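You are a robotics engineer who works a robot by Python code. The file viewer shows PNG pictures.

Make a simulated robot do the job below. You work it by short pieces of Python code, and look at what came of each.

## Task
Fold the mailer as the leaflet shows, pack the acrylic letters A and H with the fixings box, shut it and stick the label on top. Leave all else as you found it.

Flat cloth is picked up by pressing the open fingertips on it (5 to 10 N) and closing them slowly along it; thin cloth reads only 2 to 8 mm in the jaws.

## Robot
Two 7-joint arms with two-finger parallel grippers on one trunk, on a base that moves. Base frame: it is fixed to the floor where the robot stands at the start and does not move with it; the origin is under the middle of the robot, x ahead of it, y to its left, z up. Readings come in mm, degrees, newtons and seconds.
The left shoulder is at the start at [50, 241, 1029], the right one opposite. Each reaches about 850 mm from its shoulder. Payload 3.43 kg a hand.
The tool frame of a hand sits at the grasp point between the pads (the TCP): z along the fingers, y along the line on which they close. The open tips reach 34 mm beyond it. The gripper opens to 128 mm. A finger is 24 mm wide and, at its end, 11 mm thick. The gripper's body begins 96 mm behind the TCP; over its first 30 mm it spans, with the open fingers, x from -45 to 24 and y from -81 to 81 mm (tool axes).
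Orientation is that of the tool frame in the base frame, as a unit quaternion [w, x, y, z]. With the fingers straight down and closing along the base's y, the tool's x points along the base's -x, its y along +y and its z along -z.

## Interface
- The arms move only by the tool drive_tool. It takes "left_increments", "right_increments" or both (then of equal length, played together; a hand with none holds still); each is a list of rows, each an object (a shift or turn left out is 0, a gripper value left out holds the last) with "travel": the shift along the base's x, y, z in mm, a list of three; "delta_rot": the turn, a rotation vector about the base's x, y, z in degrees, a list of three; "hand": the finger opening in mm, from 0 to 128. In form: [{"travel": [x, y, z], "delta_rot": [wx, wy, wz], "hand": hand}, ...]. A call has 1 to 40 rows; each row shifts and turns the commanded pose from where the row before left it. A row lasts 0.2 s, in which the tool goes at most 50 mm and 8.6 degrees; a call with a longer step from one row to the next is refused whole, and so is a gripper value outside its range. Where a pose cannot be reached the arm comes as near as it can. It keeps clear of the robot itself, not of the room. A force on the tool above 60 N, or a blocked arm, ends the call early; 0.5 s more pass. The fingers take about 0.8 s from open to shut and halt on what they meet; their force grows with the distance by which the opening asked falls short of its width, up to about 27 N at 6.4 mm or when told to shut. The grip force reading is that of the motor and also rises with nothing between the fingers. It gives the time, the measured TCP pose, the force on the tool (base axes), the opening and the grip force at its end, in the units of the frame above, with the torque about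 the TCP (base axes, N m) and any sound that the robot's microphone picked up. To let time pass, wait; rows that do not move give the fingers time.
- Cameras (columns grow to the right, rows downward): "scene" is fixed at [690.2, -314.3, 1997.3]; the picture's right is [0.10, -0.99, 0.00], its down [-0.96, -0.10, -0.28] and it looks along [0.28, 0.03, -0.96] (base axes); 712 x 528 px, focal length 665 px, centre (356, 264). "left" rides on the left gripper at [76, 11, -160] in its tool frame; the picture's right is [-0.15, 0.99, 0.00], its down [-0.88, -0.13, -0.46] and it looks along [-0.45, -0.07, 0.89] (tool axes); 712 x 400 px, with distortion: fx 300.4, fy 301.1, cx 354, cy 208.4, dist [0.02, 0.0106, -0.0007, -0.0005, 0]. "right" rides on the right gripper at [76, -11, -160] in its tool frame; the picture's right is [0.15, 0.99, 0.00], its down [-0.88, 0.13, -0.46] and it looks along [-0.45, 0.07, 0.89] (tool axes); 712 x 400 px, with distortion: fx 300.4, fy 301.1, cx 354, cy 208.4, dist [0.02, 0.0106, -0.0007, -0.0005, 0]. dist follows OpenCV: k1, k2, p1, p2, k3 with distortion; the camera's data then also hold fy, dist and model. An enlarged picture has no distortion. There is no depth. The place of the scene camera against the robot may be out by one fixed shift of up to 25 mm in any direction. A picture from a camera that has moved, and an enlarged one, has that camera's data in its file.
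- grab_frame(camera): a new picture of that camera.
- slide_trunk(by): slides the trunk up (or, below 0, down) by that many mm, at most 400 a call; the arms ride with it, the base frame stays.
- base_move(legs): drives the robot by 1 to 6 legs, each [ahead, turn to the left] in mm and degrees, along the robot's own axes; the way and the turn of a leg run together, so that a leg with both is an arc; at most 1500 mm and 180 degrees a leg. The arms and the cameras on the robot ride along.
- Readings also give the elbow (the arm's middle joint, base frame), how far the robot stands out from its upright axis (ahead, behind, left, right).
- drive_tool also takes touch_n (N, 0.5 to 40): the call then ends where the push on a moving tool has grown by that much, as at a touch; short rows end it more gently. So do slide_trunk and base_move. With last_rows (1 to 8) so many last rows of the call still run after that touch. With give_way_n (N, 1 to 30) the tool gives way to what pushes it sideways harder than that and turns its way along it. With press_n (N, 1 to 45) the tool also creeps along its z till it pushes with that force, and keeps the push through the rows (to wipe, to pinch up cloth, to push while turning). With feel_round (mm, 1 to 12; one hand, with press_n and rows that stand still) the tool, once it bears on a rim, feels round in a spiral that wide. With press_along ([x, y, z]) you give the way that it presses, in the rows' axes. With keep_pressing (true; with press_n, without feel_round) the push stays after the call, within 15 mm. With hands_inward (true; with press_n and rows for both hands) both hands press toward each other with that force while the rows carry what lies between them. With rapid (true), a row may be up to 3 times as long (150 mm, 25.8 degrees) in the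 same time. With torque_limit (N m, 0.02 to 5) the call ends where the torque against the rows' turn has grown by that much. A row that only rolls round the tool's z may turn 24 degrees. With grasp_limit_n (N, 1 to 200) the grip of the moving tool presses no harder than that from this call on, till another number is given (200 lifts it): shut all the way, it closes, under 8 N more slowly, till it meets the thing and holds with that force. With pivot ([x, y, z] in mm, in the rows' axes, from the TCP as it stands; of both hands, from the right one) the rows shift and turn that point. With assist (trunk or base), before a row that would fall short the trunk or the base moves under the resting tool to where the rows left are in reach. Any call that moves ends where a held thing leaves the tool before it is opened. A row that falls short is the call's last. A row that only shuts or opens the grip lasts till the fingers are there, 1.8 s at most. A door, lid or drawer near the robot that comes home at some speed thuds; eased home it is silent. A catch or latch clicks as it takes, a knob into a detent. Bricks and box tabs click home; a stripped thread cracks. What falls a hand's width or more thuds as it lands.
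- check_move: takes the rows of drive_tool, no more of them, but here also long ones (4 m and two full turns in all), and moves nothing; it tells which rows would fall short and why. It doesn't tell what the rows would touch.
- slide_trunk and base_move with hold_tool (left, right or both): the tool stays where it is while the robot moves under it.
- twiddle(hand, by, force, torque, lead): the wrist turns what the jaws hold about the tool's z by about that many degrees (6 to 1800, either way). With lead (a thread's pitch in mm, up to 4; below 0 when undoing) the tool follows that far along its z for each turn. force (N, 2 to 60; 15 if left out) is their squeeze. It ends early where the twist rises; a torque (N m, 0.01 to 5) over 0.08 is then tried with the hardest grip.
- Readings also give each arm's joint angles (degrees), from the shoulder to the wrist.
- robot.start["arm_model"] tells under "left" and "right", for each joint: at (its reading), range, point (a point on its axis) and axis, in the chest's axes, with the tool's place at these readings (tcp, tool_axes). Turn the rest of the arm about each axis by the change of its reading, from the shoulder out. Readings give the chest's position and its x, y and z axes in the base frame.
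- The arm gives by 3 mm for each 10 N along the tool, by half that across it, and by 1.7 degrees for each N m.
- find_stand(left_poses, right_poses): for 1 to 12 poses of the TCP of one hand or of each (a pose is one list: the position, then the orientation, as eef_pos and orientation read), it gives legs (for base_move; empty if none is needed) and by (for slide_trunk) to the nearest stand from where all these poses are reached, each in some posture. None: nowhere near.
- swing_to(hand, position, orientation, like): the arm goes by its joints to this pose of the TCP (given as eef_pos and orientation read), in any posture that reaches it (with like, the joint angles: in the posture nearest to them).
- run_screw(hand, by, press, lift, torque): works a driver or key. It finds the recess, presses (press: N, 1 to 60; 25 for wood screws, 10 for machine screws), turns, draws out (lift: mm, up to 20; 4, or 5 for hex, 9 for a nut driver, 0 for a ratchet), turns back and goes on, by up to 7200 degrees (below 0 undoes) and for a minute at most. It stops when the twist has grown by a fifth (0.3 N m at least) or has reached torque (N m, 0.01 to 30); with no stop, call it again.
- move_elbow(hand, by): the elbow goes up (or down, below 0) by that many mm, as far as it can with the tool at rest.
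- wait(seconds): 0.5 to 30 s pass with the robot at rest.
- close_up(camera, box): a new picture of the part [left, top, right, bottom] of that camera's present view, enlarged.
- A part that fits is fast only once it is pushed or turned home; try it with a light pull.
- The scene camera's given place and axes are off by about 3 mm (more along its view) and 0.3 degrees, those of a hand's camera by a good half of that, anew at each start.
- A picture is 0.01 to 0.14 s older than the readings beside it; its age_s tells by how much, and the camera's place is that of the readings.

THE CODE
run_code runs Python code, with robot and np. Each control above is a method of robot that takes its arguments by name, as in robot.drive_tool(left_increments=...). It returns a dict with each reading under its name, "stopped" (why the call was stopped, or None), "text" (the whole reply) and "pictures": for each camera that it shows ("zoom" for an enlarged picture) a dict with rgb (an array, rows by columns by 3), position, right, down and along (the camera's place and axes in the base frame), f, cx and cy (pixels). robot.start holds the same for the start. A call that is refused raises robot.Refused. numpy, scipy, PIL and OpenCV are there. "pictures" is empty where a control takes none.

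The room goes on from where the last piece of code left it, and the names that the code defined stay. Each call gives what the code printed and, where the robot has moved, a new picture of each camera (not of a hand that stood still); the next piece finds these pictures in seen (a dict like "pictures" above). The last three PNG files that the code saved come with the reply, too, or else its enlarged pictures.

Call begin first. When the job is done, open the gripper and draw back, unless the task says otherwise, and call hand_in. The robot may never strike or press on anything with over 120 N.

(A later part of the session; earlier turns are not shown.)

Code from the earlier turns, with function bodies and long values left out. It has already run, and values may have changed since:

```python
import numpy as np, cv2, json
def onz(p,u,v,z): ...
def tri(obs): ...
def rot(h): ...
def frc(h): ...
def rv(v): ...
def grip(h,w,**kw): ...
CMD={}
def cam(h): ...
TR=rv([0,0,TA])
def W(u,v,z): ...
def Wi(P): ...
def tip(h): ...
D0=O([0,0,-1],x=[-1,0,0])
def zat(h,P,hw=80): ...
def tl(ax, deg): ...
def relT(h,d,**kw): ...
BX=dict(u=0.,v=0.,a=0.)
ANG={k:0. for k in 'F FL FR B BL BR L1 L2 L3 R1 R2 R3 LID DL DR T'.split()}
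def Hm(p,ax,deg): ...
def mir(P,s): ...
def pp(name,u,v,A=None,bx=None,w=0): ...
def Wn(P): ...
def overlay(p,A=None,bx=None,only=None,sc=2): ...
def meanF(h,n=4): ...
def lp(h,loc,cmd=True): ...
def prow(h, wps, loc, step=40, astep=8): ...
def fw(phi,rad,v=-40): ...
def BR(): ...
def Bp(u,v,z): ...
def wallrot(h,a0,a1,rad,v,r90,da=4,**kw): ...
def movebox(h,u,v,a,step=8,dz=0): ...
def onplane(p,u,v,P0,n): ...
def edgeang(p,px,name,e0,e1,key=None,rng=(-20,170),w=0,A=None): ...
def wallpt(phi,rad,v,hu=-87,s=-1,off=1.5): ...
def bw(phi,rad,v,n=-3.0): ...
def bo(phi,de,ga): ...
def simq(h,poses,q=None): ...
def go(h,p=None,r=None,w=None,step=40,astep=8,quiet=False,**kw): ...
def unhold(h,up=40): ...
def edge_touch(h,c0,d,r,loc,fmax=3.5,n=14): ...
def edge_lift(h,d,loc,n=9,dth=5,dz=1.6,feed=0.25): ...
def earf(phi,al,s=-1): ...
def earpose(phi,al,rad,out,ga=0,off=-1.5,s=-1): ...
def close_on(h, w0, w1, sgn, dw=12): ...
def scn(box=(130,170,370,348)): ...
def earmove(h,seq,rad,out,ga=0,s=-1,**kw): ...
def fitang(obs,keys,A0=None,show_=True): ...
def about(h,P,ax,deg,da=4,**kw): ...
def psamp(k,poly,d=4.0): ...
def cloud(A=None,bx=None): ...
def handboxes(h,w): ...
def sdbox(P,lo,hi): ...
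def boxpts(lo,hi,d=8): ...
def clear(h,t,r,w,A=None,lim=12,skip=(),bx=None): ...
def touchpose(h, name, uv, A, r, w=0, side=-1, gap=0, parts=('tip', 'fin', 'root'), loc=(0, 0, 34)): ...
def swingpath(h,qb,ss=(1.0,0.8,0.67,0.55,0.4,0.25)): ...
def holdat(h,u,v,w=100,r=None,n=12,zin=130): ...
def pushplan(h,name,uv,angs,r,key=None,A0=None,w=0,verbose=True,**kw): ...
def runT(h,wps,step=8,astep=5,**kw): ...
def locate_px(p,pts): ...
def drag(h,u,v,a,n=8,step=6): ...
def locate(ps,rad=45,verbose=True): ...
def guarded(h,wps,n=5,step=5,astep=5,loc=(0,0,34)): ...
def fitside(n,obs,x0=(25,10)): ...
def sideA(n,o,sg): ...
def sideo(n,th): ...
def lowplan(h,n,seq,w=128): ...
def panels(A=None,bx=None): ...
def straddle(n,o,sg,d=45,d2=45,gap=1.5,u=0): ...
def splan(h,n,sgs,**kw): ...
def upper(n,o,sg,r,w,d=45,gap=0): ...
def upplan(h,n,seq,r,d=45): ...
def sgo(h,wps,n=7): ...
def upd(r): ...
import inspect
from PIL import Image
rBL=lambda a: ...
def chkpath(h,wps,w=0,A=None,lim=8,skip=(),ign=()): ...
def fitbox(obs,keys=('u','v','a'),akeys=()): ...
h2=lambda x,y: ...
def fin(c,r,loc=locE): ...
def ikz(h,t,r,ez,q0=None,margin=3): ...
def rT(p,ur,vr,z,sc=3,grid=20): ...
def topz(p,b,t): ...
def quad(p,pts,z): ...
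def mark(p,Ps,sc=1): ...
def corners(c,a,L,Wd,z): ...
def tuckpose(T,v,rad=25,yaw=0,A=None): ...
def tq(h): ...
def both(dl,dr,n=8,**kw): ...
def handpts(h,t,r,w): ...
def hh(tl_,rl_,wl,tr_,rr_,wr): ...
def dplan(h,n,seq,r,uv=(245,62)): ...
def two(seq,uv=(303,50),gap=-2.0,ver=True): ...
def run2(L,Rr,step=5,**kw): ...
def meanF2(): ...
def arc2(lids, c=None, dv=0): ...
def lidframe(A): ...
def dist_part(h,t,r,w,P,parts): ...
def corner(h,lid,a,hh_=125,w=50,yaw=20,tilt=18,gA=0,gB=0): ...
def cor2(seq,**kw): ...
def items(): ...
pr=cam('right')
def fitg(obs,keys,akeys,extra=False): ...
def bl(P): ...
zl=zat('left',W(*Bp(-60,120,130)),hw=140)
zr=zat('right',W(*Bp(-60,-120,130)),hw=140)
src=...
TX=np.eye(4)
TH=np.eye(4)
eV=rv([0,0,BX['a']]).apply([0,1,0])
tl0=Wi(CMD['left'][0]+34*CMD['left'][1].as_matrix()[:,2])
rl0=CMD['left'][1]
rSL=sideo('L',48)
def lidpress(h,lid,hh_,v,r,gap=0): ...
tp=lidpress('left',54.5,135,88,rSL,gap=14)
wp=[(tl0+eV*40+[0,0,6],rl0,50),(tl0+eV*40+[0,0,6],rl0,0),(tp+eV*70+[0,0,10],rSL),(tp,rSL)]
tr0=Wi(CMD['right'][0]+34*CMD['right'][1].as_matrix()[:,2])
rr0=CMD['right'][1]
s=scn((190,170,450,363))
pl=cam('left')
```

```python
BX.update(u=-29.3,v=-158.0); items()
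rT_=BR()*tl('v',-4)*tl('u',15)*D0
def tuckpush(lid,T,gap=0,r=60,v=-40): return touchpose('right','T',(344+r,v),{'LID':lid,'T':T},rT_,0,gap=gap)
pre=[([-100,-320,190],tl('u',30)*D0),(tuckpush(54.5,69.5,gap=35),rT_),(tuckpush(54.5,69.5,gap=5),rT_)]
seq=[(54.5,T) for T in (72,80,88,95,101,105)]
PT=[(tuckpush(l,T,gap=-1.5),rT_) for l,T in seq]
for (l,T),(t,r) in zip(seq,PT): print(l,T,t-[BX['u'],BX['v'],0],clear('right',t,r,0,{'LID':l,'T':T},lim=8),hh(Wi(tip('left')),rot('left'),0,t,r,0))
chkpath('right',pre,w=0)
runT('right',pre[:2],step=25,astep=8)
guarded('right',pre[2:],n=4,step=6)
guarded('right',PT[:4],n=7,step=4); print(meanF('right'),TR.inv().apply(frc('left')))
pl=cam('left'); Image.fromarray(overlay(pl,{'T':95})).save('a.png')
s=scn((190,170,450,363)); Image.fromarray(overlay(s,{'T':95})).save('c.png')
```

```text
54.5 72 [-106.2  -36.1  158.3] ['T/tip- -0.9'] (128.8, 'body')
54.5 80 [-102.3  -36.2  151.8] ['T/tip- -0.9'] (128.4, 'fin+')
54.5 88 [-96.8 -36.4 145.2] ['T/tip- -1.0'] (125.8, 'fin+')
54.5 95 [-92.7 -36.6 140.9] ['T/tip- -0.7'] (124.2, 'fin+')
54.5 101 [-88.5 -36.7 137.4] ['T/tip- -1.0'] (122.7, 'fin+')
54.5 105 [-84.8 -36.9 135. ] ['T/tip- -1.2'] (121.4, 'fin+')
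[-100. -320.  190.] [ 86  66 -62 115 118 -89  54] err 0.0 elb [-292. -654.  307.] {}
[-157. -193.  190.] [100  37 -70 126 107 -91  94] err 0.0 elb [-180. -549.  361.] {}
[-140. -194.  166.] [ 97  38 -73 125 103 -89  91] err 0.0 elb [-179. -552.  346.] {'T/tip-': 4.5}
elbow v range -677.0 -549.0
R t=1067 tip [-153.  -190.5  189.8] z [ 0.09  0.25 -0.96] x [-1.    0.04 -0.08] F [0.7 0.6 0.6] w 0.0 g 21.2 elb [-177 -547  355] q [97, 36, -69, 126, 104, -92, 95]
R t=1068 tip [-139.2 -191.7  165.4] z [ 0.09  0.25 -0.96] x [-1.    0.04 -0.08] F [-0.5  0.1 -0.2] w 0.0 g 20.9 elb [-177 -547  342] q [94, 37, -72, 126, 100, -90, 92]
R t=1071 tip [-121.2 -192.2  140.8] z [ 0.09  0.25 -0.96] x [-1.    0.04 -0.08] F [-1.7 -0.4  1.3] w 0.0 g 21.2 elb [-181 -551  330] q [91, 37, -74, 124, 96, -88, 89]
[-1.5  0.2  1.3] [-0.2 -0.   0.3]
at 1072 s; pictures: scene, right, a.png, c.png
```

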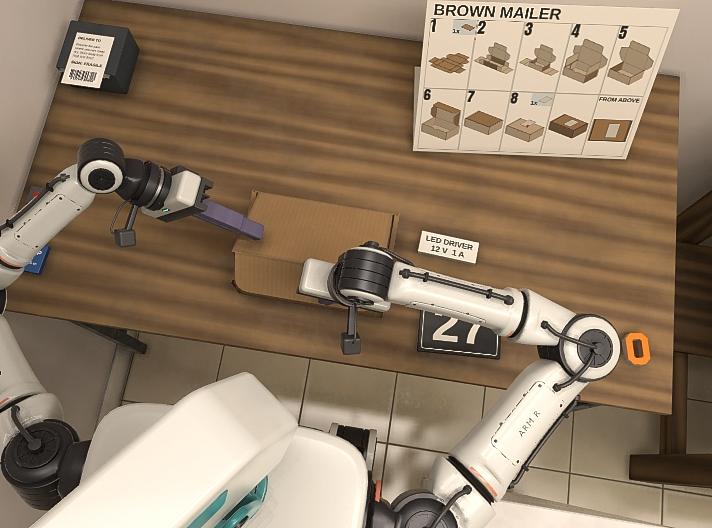

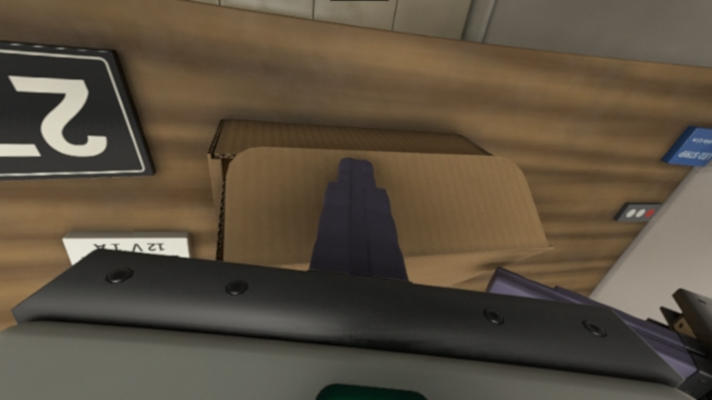

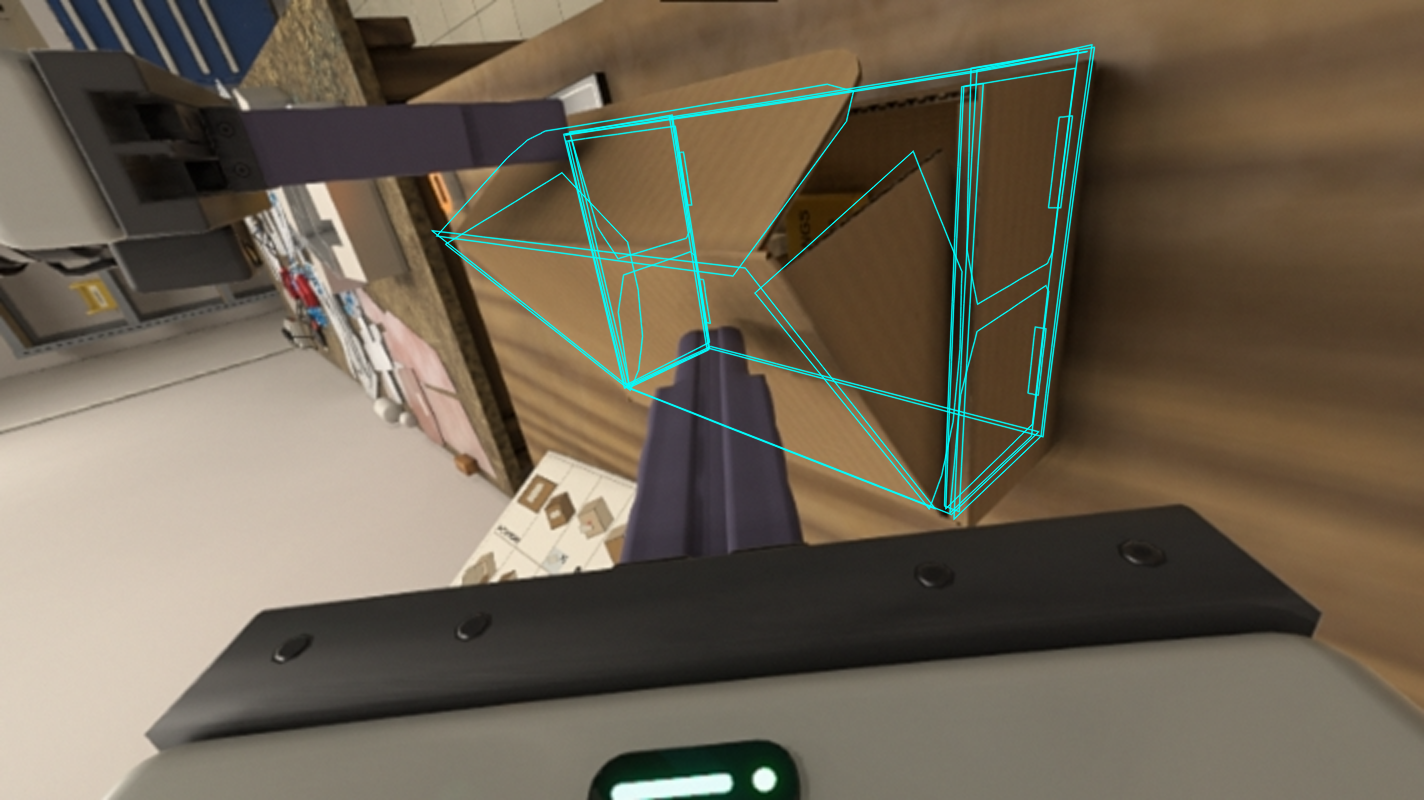

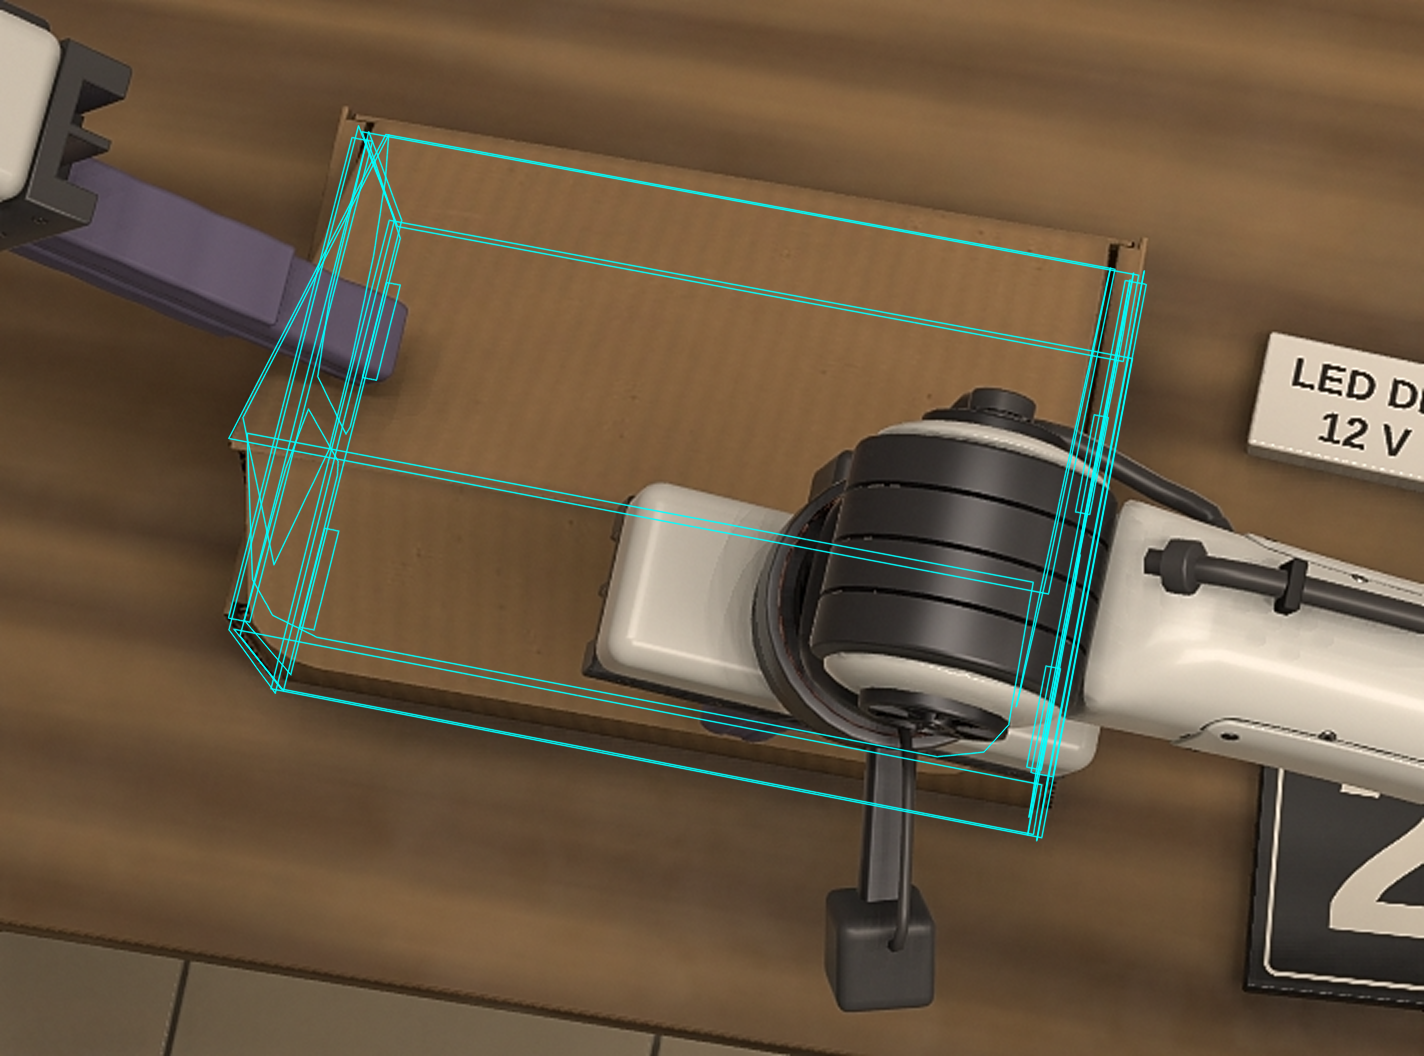

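```python
obs=[(s,h2(346,109),'L1',88,222,-3),(s,h2(1146,241),'R1',88,-222,-3),(s,h2(226,611),'L1',-88,222,-3),(s,h2(1050,807),'R1',-88,-134,-3),(s,h2(231,446),'LID',347,124,-3),(s,h2(315,667),'T',425,98,-3),(pl,h2(757,250),'LID',347,124,-3),(pl,h2(840,50),'T',425,98,-3),(pl,h2(1104,66),'L1',-88,134,-3)]
f=fitg(obs,('u','v','a'),('LID','T')); BX.update({k:f[k] for k in 'uva'}); ANG.update({k:f[k] for k in ('LID','T')}); items()
rB=sideo('L',14)
tB=Bp(89.5+12+5,-10,50)
wp=[(Bp(10,100,200),rSL),(Bp(112,40,170),sideo('L',25),128),(Bp(112,-10,125),rB),(tB,rB)]
chkpath('left',wp,w=0)
for t,r,*_ in wp: print(hh(t,r,128,Wi(tip('right')),rot('right'),0))
print(hh(tB,rB,128,tuckpush(66,105),rT_,0))
```

```text
{'u': -21.38, 'v': -157.05, 'a': -0.95, 'LID': 59.01, 'T': 86.96} 
 [[-1.2, -0.7], [1.4, -0.5], [-0.6, 0.6], [1.0, 2.2], [-0.7, 0.7], [0.6, 0.4], [6.2, 3.4], [-1.9, 1.0], [-4.0, -3.9]]
[-10. -57. 200.] [ 70  46 -50  96 112 -82  47] err 0.0 elb [-214.  315.  253.] {}
[  91. -119.  170.] [ 88  16 -66  61  95 -92  45] err 0.0 elb [-130.  173.  318.] {}
[  90. -169.  125.] [ 90   3 -73  51  89 -93  48] err 0.0 elb [-122.   98.  324.] {}
[  85. -169.   50.] [ 83   5 -76  55  86 -86  48] err 0.0 elb [-124.  110.  283.] {'B/tip+': 7.9, 'B/fin+': 6.6, 'LID/tip-': 7.3, 'B/tip-': 5.2, 'LID/fin+': 5.9}
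elbow v range 98.0 322.0
(82.9, 'body')
(124.8, 'body')
(67.3, 'body')
(65.3, 'body')
(54.4, 'body')
at 1072 s; pictures: none, as the robot has not moved
```

```python
runT('left',wp[:1],step=15); runT('left',wp[1:3],step=25,astep=8)
guarded('left',wp[3:],n=4,step=10)
guarded('left',[(Bp(89.5+12-0.5,-10,50),rB)],n=4,step=2); print(meanF('left'))
l1=ANG['LID']
PT=[(tuckpush(l,T,gap=-1.5,r=56),rT_) for l,T in ((l1,89),(58,94),(57.5,99),(57,104))]
print(Wi(tip('right')),[t for t,r in PT])
guarded('right',PT,n=8,step=3); print(meanF2())
s=scn((190,170,450,363)); Image.fromarray(overlay(s,{'T':104,'LID':57})).save('c.png')
zr=zat('right',W(*Bp(-86,-90,95)),hw=120); Image.fromarray(overlay(zr,{'T':104,'LID':57},only=('T','F'))).save('a.png')
```

```text
L t=1073 tip [ -9.3 -55.8 199. ] z [-0.02 -0.75 -0.67] x [-1.    0.03 -0.  ] F [-0.1 -0.2 -0.3] w 0.0 g 20.8 elb [-213  315  245] q [71, 46, -50, 96, 113, -82, 47]
L t=1075 tip [  89.2 -168.4  125. ] z [-0.   -0.25 -0.97] x [-1.    0.01  0.  ] F [-0.4 -0.9  0.6] w 128.1 g 0.2 elb [-124   96  318] q [90, 2, -72, 51, 88, -94, 48]
L t=1078 tip [  85.3 -169.3   47.3] z [-0.   -0.25 -0.97] x [-1.    0.01 -0.  ] F [-0.3  0.4  0.7] w 128.1 g 0.0 elb [-122  109  275] q [82, 5, -74, 55, 84, -87, 48]
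L t=1079 tip [  82.1 -167.4   48.7] z [-0.   -0.25 -0.97] x [-1.    0.01 -0.  ] F [ 2.5 -1.  -0.2] w 128.0 g 0.0 elb [-126  117  272] q [82, 6, -74, 58, 84, -87, 50]
[ 3.2 -0.2  0.5]
[-121.2 -192.2  140.6] [array([-119.3, -195.4,  133.8]), array([-115.9, -195.5,  134.4]), array([-111.4, -195.6,  132.9]), array([-106.8, -195.6,  131.7])]
R t=1083 tip [-106.2 -192.8  132.7] z [ 0.08  0.25 -0.96] x [-1.    0.04 -0.07] F [-3.5  0.2  1.3] w 0.0 g 21.4 elb [-173 -548  320] q [90, 37, -74, 121, 95, -88, 86]
(array([ 2.4,  0.9, -0.2]), array([-3.5, -0.1,  1.9]))
at 1084 s; pictures: scene, right, left, c.png, a.png
```

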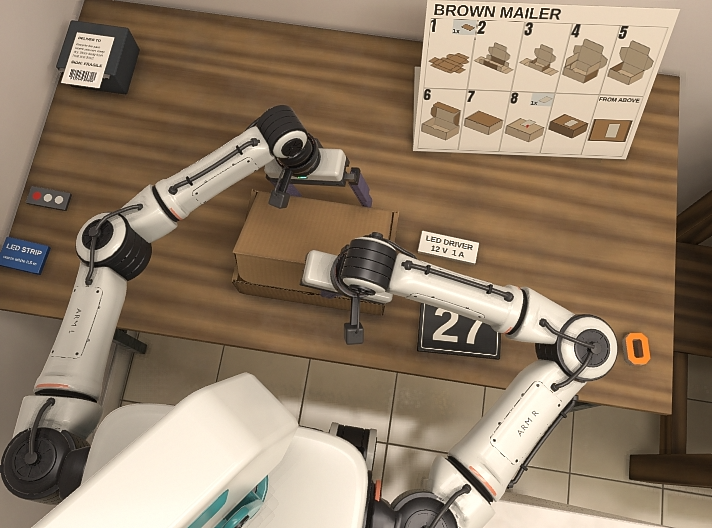

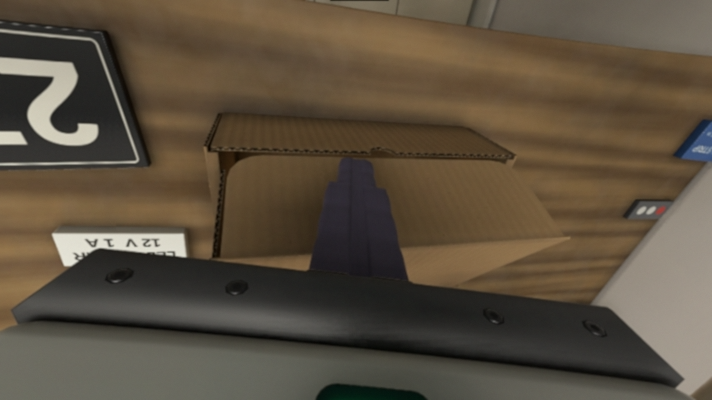

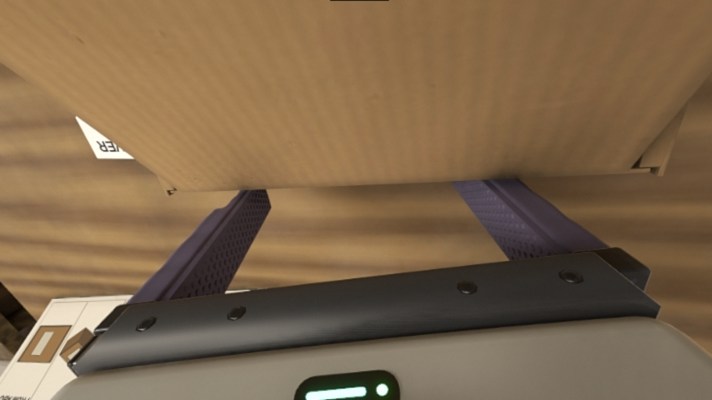

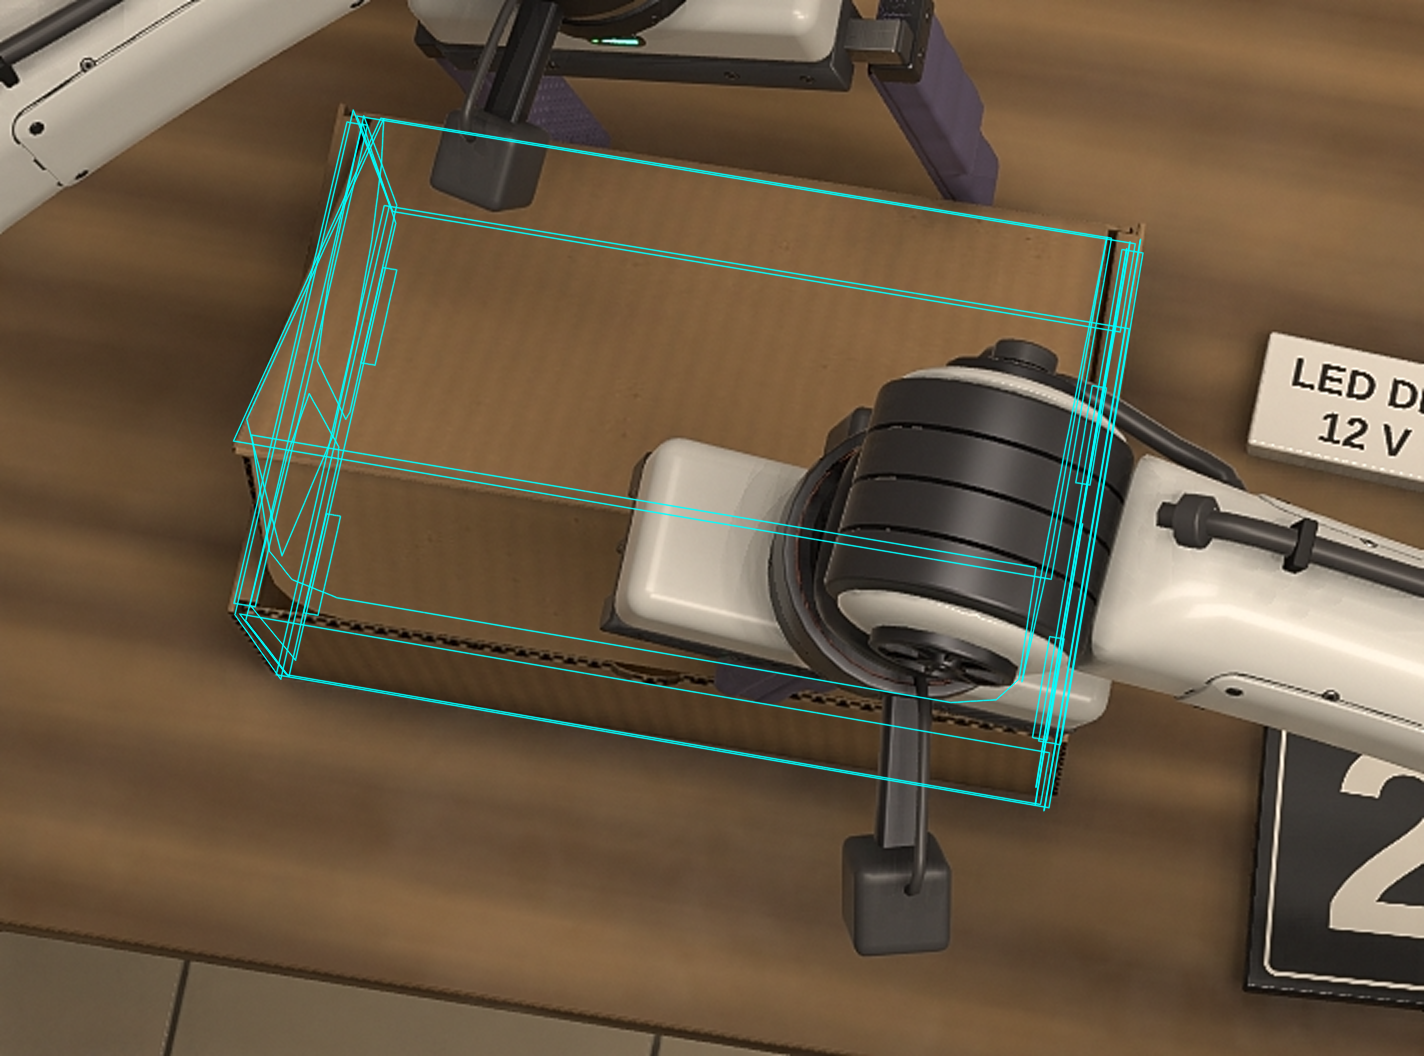

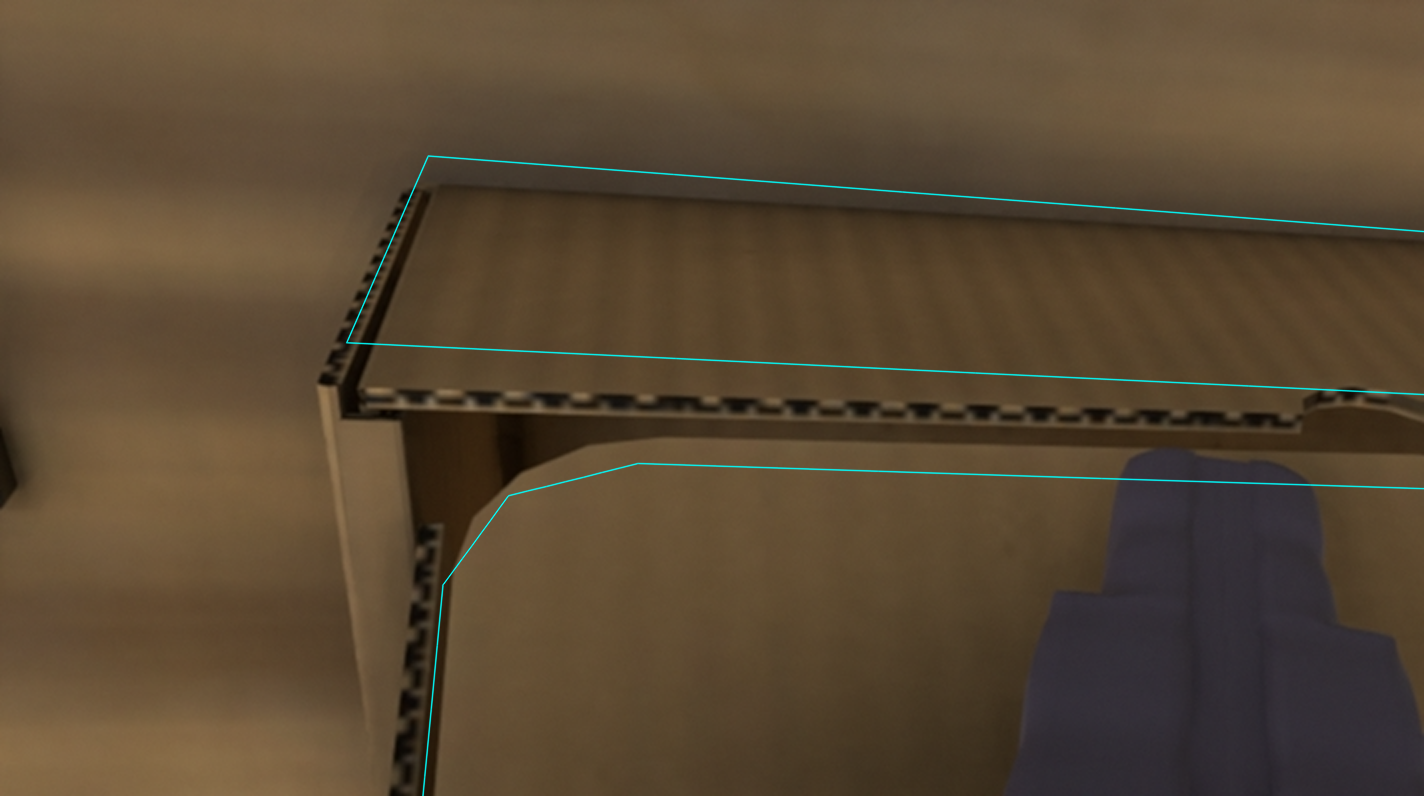

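```python
pr=cam('right')
obs=[(s,h2(343,106),'L1',88,222,-3),(s,h2(1143,226),'R1',88,-222,-3),(s,h2(229,608),'L1',-88,222,-3),(s,h2(1058,794),'R1',-88,-134,-3),(s,h2(234,452),'LID',347,124,-3),
     (zr,h2(319,383),'R1',-88,-222,-3),(zr,h2(408,190),'R1',-88,-134,-3),(zr,h2(660,437),'T',425,-98,-3),(pr,(569,238),'LID',347,124,-3),(zr,h2(440,524),'DR',310,-202,0)]
ANG.update(T=101,LID=59)
f=fitg(obs,('u','v','a'),('LID','T')); BX.update({k:f[k] for k in 'uva'}); ANG.update({k:f[k] for k in ('LID','T')}); items()
print('tip',bl(Wn(pp('T',425,-50,w=-3))[0]))
for px in ((400,410),(1300,431)): print('wall inner edge',bl(onz(zr,*h2(*px),782+87.5)))
for zz in (95,100,105,110): print(zz,bl(onz(zr,*h2(1000,445),782+zz)),bl(onz(s,*h2(500,641),782+zz)))
zs=scn((225,270,325,320)); Image.fromarray(overlay(zs,only=('T','F'))).save('c.png')
```

```text
{'u': -17.33, 'v': -155.95, 'a': -0.23, 'LID': 60.21, 'T': 103.01} 
 [[-2.3, -2.9], [0.8, -1.7], [-1.3, -1.4], [-1.8, 0.5], [-1.7, -1.9], [-4.5, -0.3], [-4.5, -6.3], [-10.5, 0.5], [-1.4, -2.1], [17.3, 3.2]]
tip [-85.8 -50.   95.7]
wall inner edge [ -85.2 -125.8   87.5]
wall inner edge [-85.8 -10.5  87.5]
95 [-85.8 -53.6  95. ] [-87.5  45.6  95. ]
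100 [-87.9 -54.6 100. ] [-88.6  44.9 100. ]
105 [-90.  -55.5 105. ] [-89.8  44.1 105. ]
110 [-92.2 -56.4 110. ] [-90.9  43.3 110. ]
at 1084 s; pictures: c.png
```

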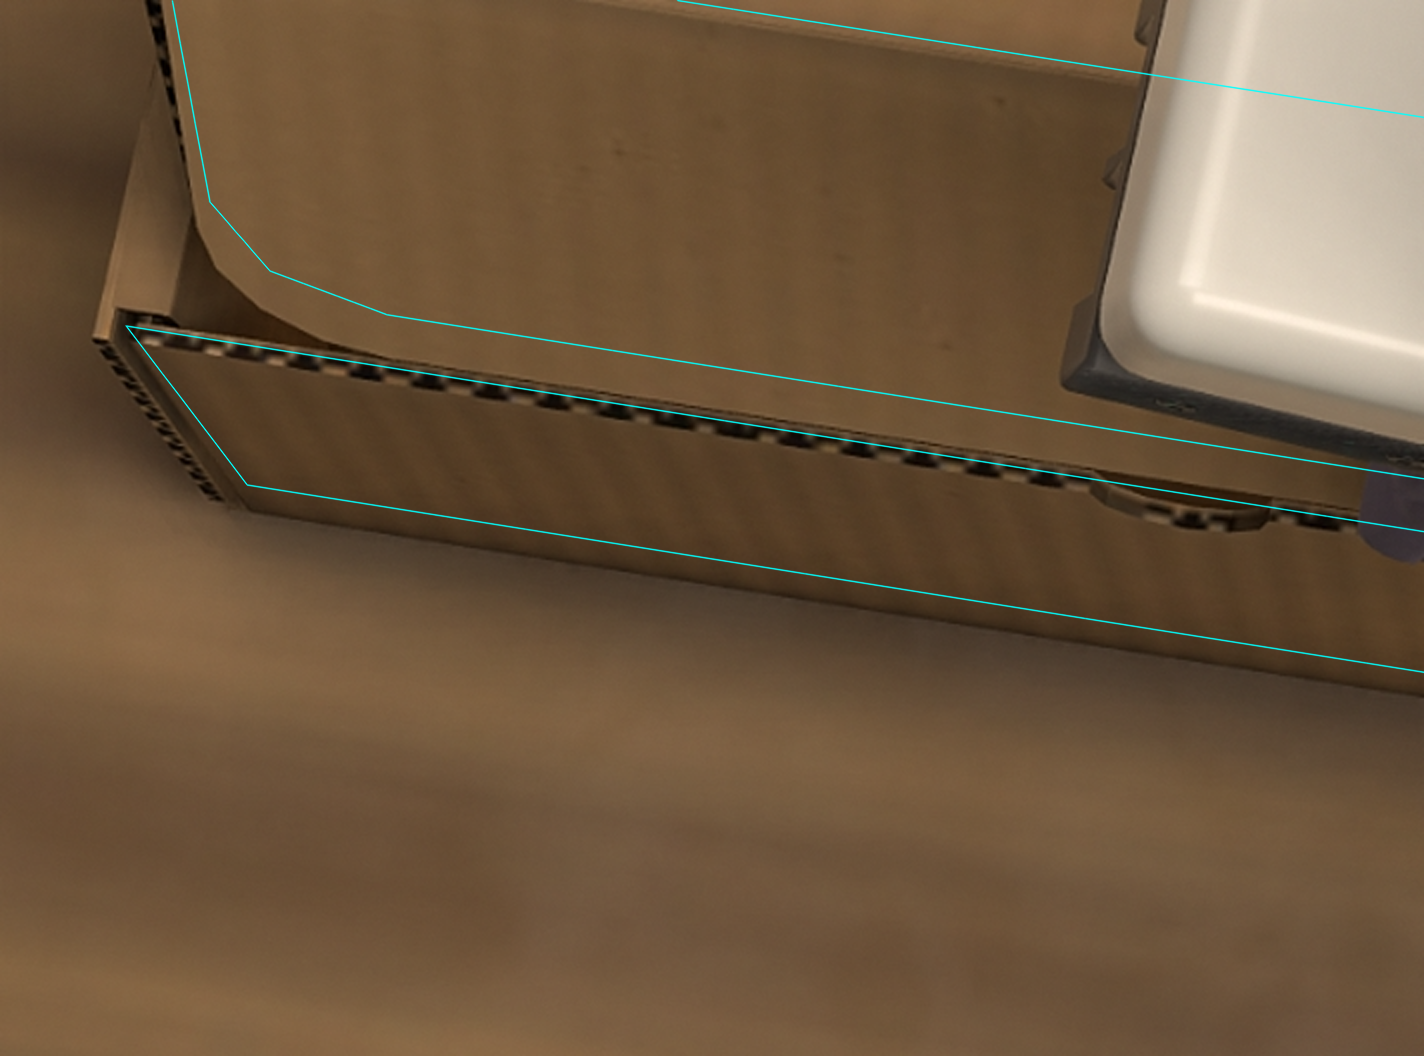

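```python
def look():
    global zr,zs
    zr=zat('right',W(*Bp(-86,-90,90)),hw=70); zs=scn((225,270,325,320))
    Image.fromarray(np.hstack([zr['rgb'][:398],cv2.resize(zs['rgb'],(537,398))])).save('a.png')
relT('right',[2.0,0,-8],step=2,touch_n=8); print(meanF2()); look()
```

```text
R t=1085 tip [-104.2 -194.3  124.4] z [ 0.08  0.26 -0.96] x [-1.    0.04 -0.07] F [-3.5 -0.2  1.7] w 0.0 g 21.1 elb [-176 -551  316] q [89, 37, -75, 121, 94, -88, 86]
(array([ 2.4, -1.1,  0.2]), array([-3.6, -0.3,  1. ]))
at 1086 s; pictures: scene, right, a.png
```

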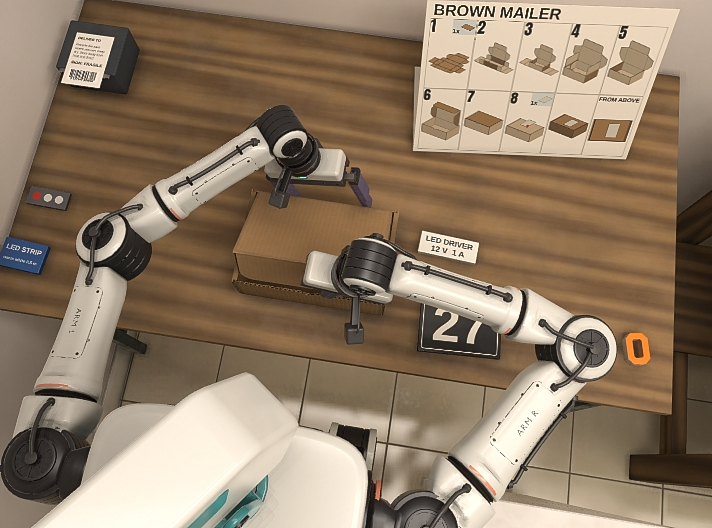

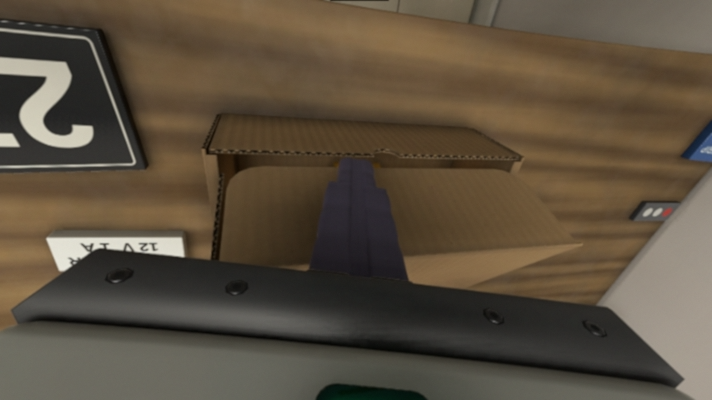

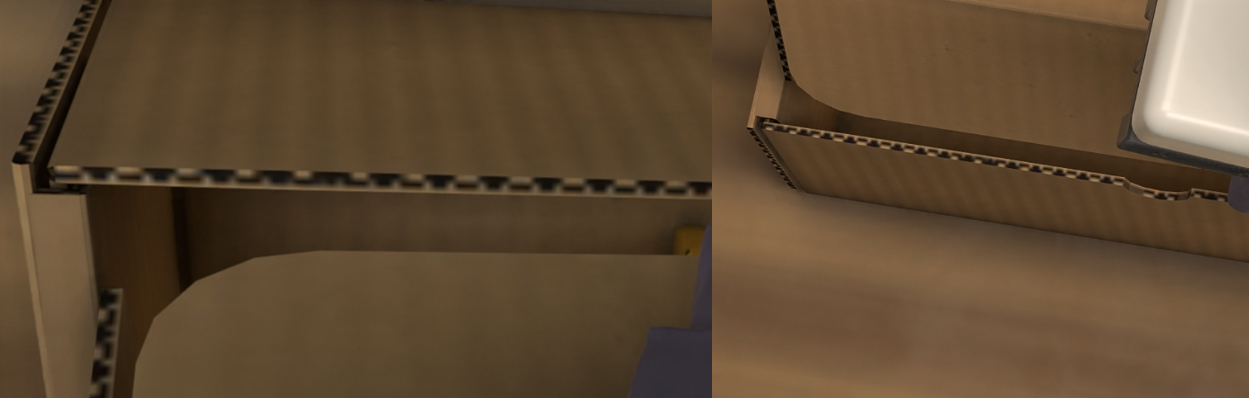

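```python
pr=cam('right'); s=scn((190,170,450,363))
for zz in (85,90,95,100,105): print(zz,bl(onz(zr,500,252,782+zz)),bl(onz(zs,(1000-712)*712/537,137*528/398,782+zz)))
print('wall',bl(onz(zr,500,191,782+87.5)),bl(onz(zs,(1000-712)*712/537,160*528/398,782+87.5)))
Image.fromarray(overlay(s,only=('T','F','LID'))).save('c.png'); Image.fromarray(overlay(pr,only=('T','F','LID'))).save('b.png')
```

```text
85 [-75.7 -68.8  85. ] [-79.4  53.   85. ]
90 [-78.  -69.3  90. ] [-80.5  52.2  90. ]
95 [-80.3 -69.8  95. ] [-81.7  51.4  95. ]
100 [-82.6 -70.4 100. ] [-82.9  50.6 100. ]
105 [-84.9 -70.9 105. ] [-84.1  49.8 105. ]
wall [-86.6 -69.3  87.5] [-87.5  51.1  87.5]
at 1086 s; pictures: c.png, b.png
```

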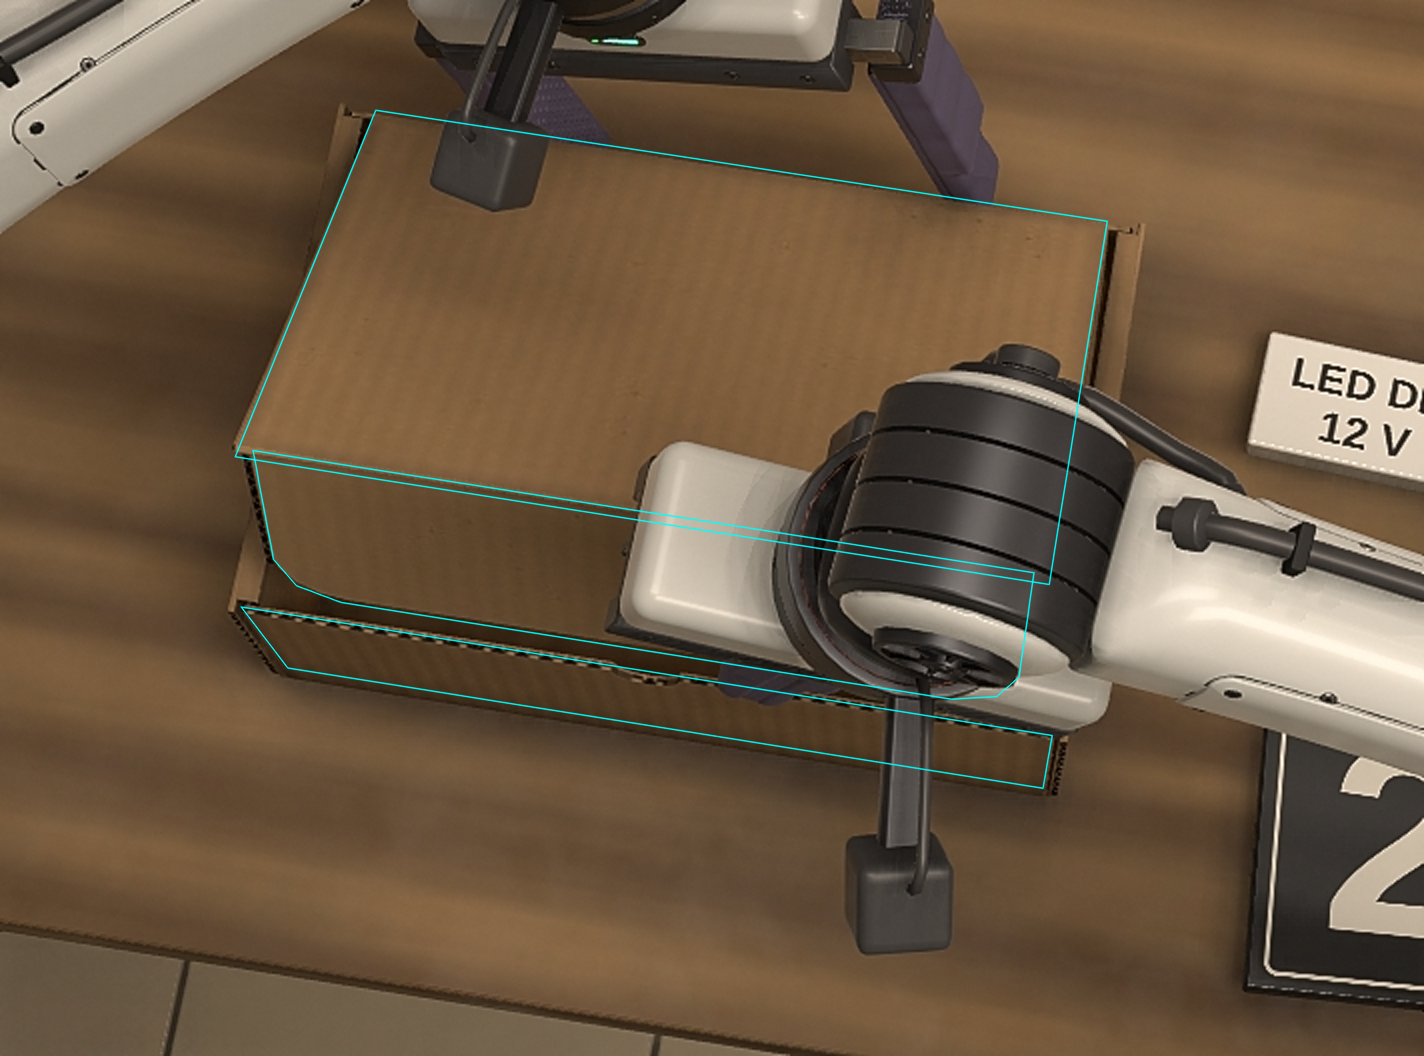

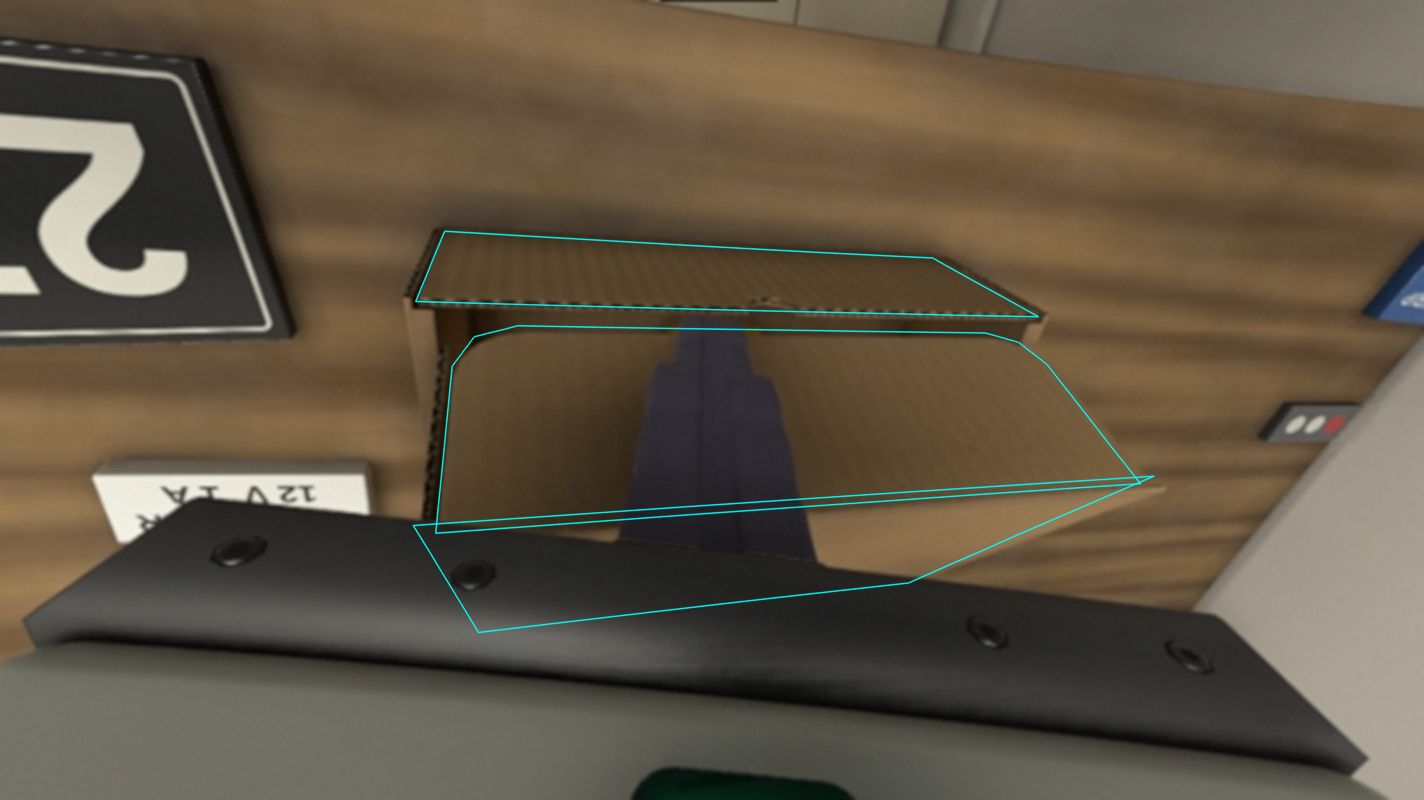

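```python
BX.update(u=-18.3,v=-155.6); ANG.update(LID=59.3,T=106); items()
tR_in=Wi(CMD['right'][0]+34*CMD['right'][1].as_matrix()[:,2])
relT('right',[-15,0,7],step=3); print(meanF2())
rL_=sideo('L',14)
tp=lidpress('left',59.3,48,25,rL_,gap=10)
wp=[(Bp(108,-10,50),rB),(Bp(108,-10,135),rB),(Bp(95,15,140),rL_,0),(tp,rL_)]
chkpath('left',wp,w=128); print(tp,hh(tp,rL_,0,tR_in,rot('right'),0))
runT('left',wp[:2],step=12); grip('left',0); runT('left',wp[2:],step=15)
relT('left',[-4,0,-14],step=1.5,touch_n=3); print(meanF2())
s=scn((190,170,450,363)); Image.fromarray(overlay(s,only=('T','F','LID'),A={'T':92})).save('c.png')
```

```text
R t=1087 tip [-119.5 -194.5  131.6] z [ 0.08  0.25 -0.96] x [-1.    0.04 -0.07] F [-0.3  0.8  1.1] w 0.0 g 21.1 elb [-177 -554  319] q [90, 38, -74, 124, 95, -88, 88]
(array([1.8, 0.4, 0. ]), array([-0.5,  1. ,  1.7]))
[  90. -166.   50.] [ 82   4 -74  54  84 -87  47] err 0.0 elb [-124.  107.  278.] {'B/tip-': 5.8, 'LID/tip-': 6.6}
[  90. -166.  135.] [ 91   2 -71  50  88 -95  48] err 0.0 elb [-122.   98.  323.] {'B/tip-': 5.8, 'LID/tip-': 6.5, 'B/tip+': 7.5}
[  77. -141.  140.] [ 90   9 -70  60  88 -96  52] err 0.0 elb [-123.  133.  318.] {}
[  38. -131.  128.] [ 86  15 -70  75  89 -96  60] err 0.0 elb [-128.  169.  302.] {}
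elbow v range 98.0 169.0
[  38.  -130.8  127.7] (58.1, 'body')
L t=1090 tip [  90.5 -165.5  132.7] z [-0.   -0.25 -0.97] x [-1.    0.01  0.  ] F [ 0.1 -0.5  0.8] w 128.1 g 0.0 elb [-128  101  318] q [89, 3, -70, 52, 86, -95, 48]
L t=1092 tip [  90.  -165.2  133.3] z [-0.01 -0.25 -0.97] x [-1.    0.02  0.  ] F [-0.6 -0.3  0.3] w 0.0 g 20.6 elb [-122   99  317] q [90, 3, -69, 51, 86, -95, 47]
L t=1093 tip [  37.8 -129.7  127. ] z [ 0.   -0.25 -0.97] x [-1.    0.01 -0.  ] F [-0.   0.8 -0.6] w 0.0 g 20.1 elb [-126  171  293] q [84, 16, -68, 76, 87, -97, 59]
  >> stopped in row 8 (left hand): the force on the tool changed by as much as was asked; the commanded pose now lies on the row's line, as far along as the tool got
L t=1095 tip [  36.4 -131.1  117.3] z [ 0.   -0.25 -0.97] x [-1.    0.01 -0.  ] F [ 0.7 -0.9  1.7] w 0.0 g 20.2 elb [-133  172  289] q [84, 16, -68, 77, 86, -96, 60]
(array([0.3, 0. , 0.6]), array([-1.2,  0.4,  0.4]))
at 1096 s; pictures: scene, right, left, c.png
```

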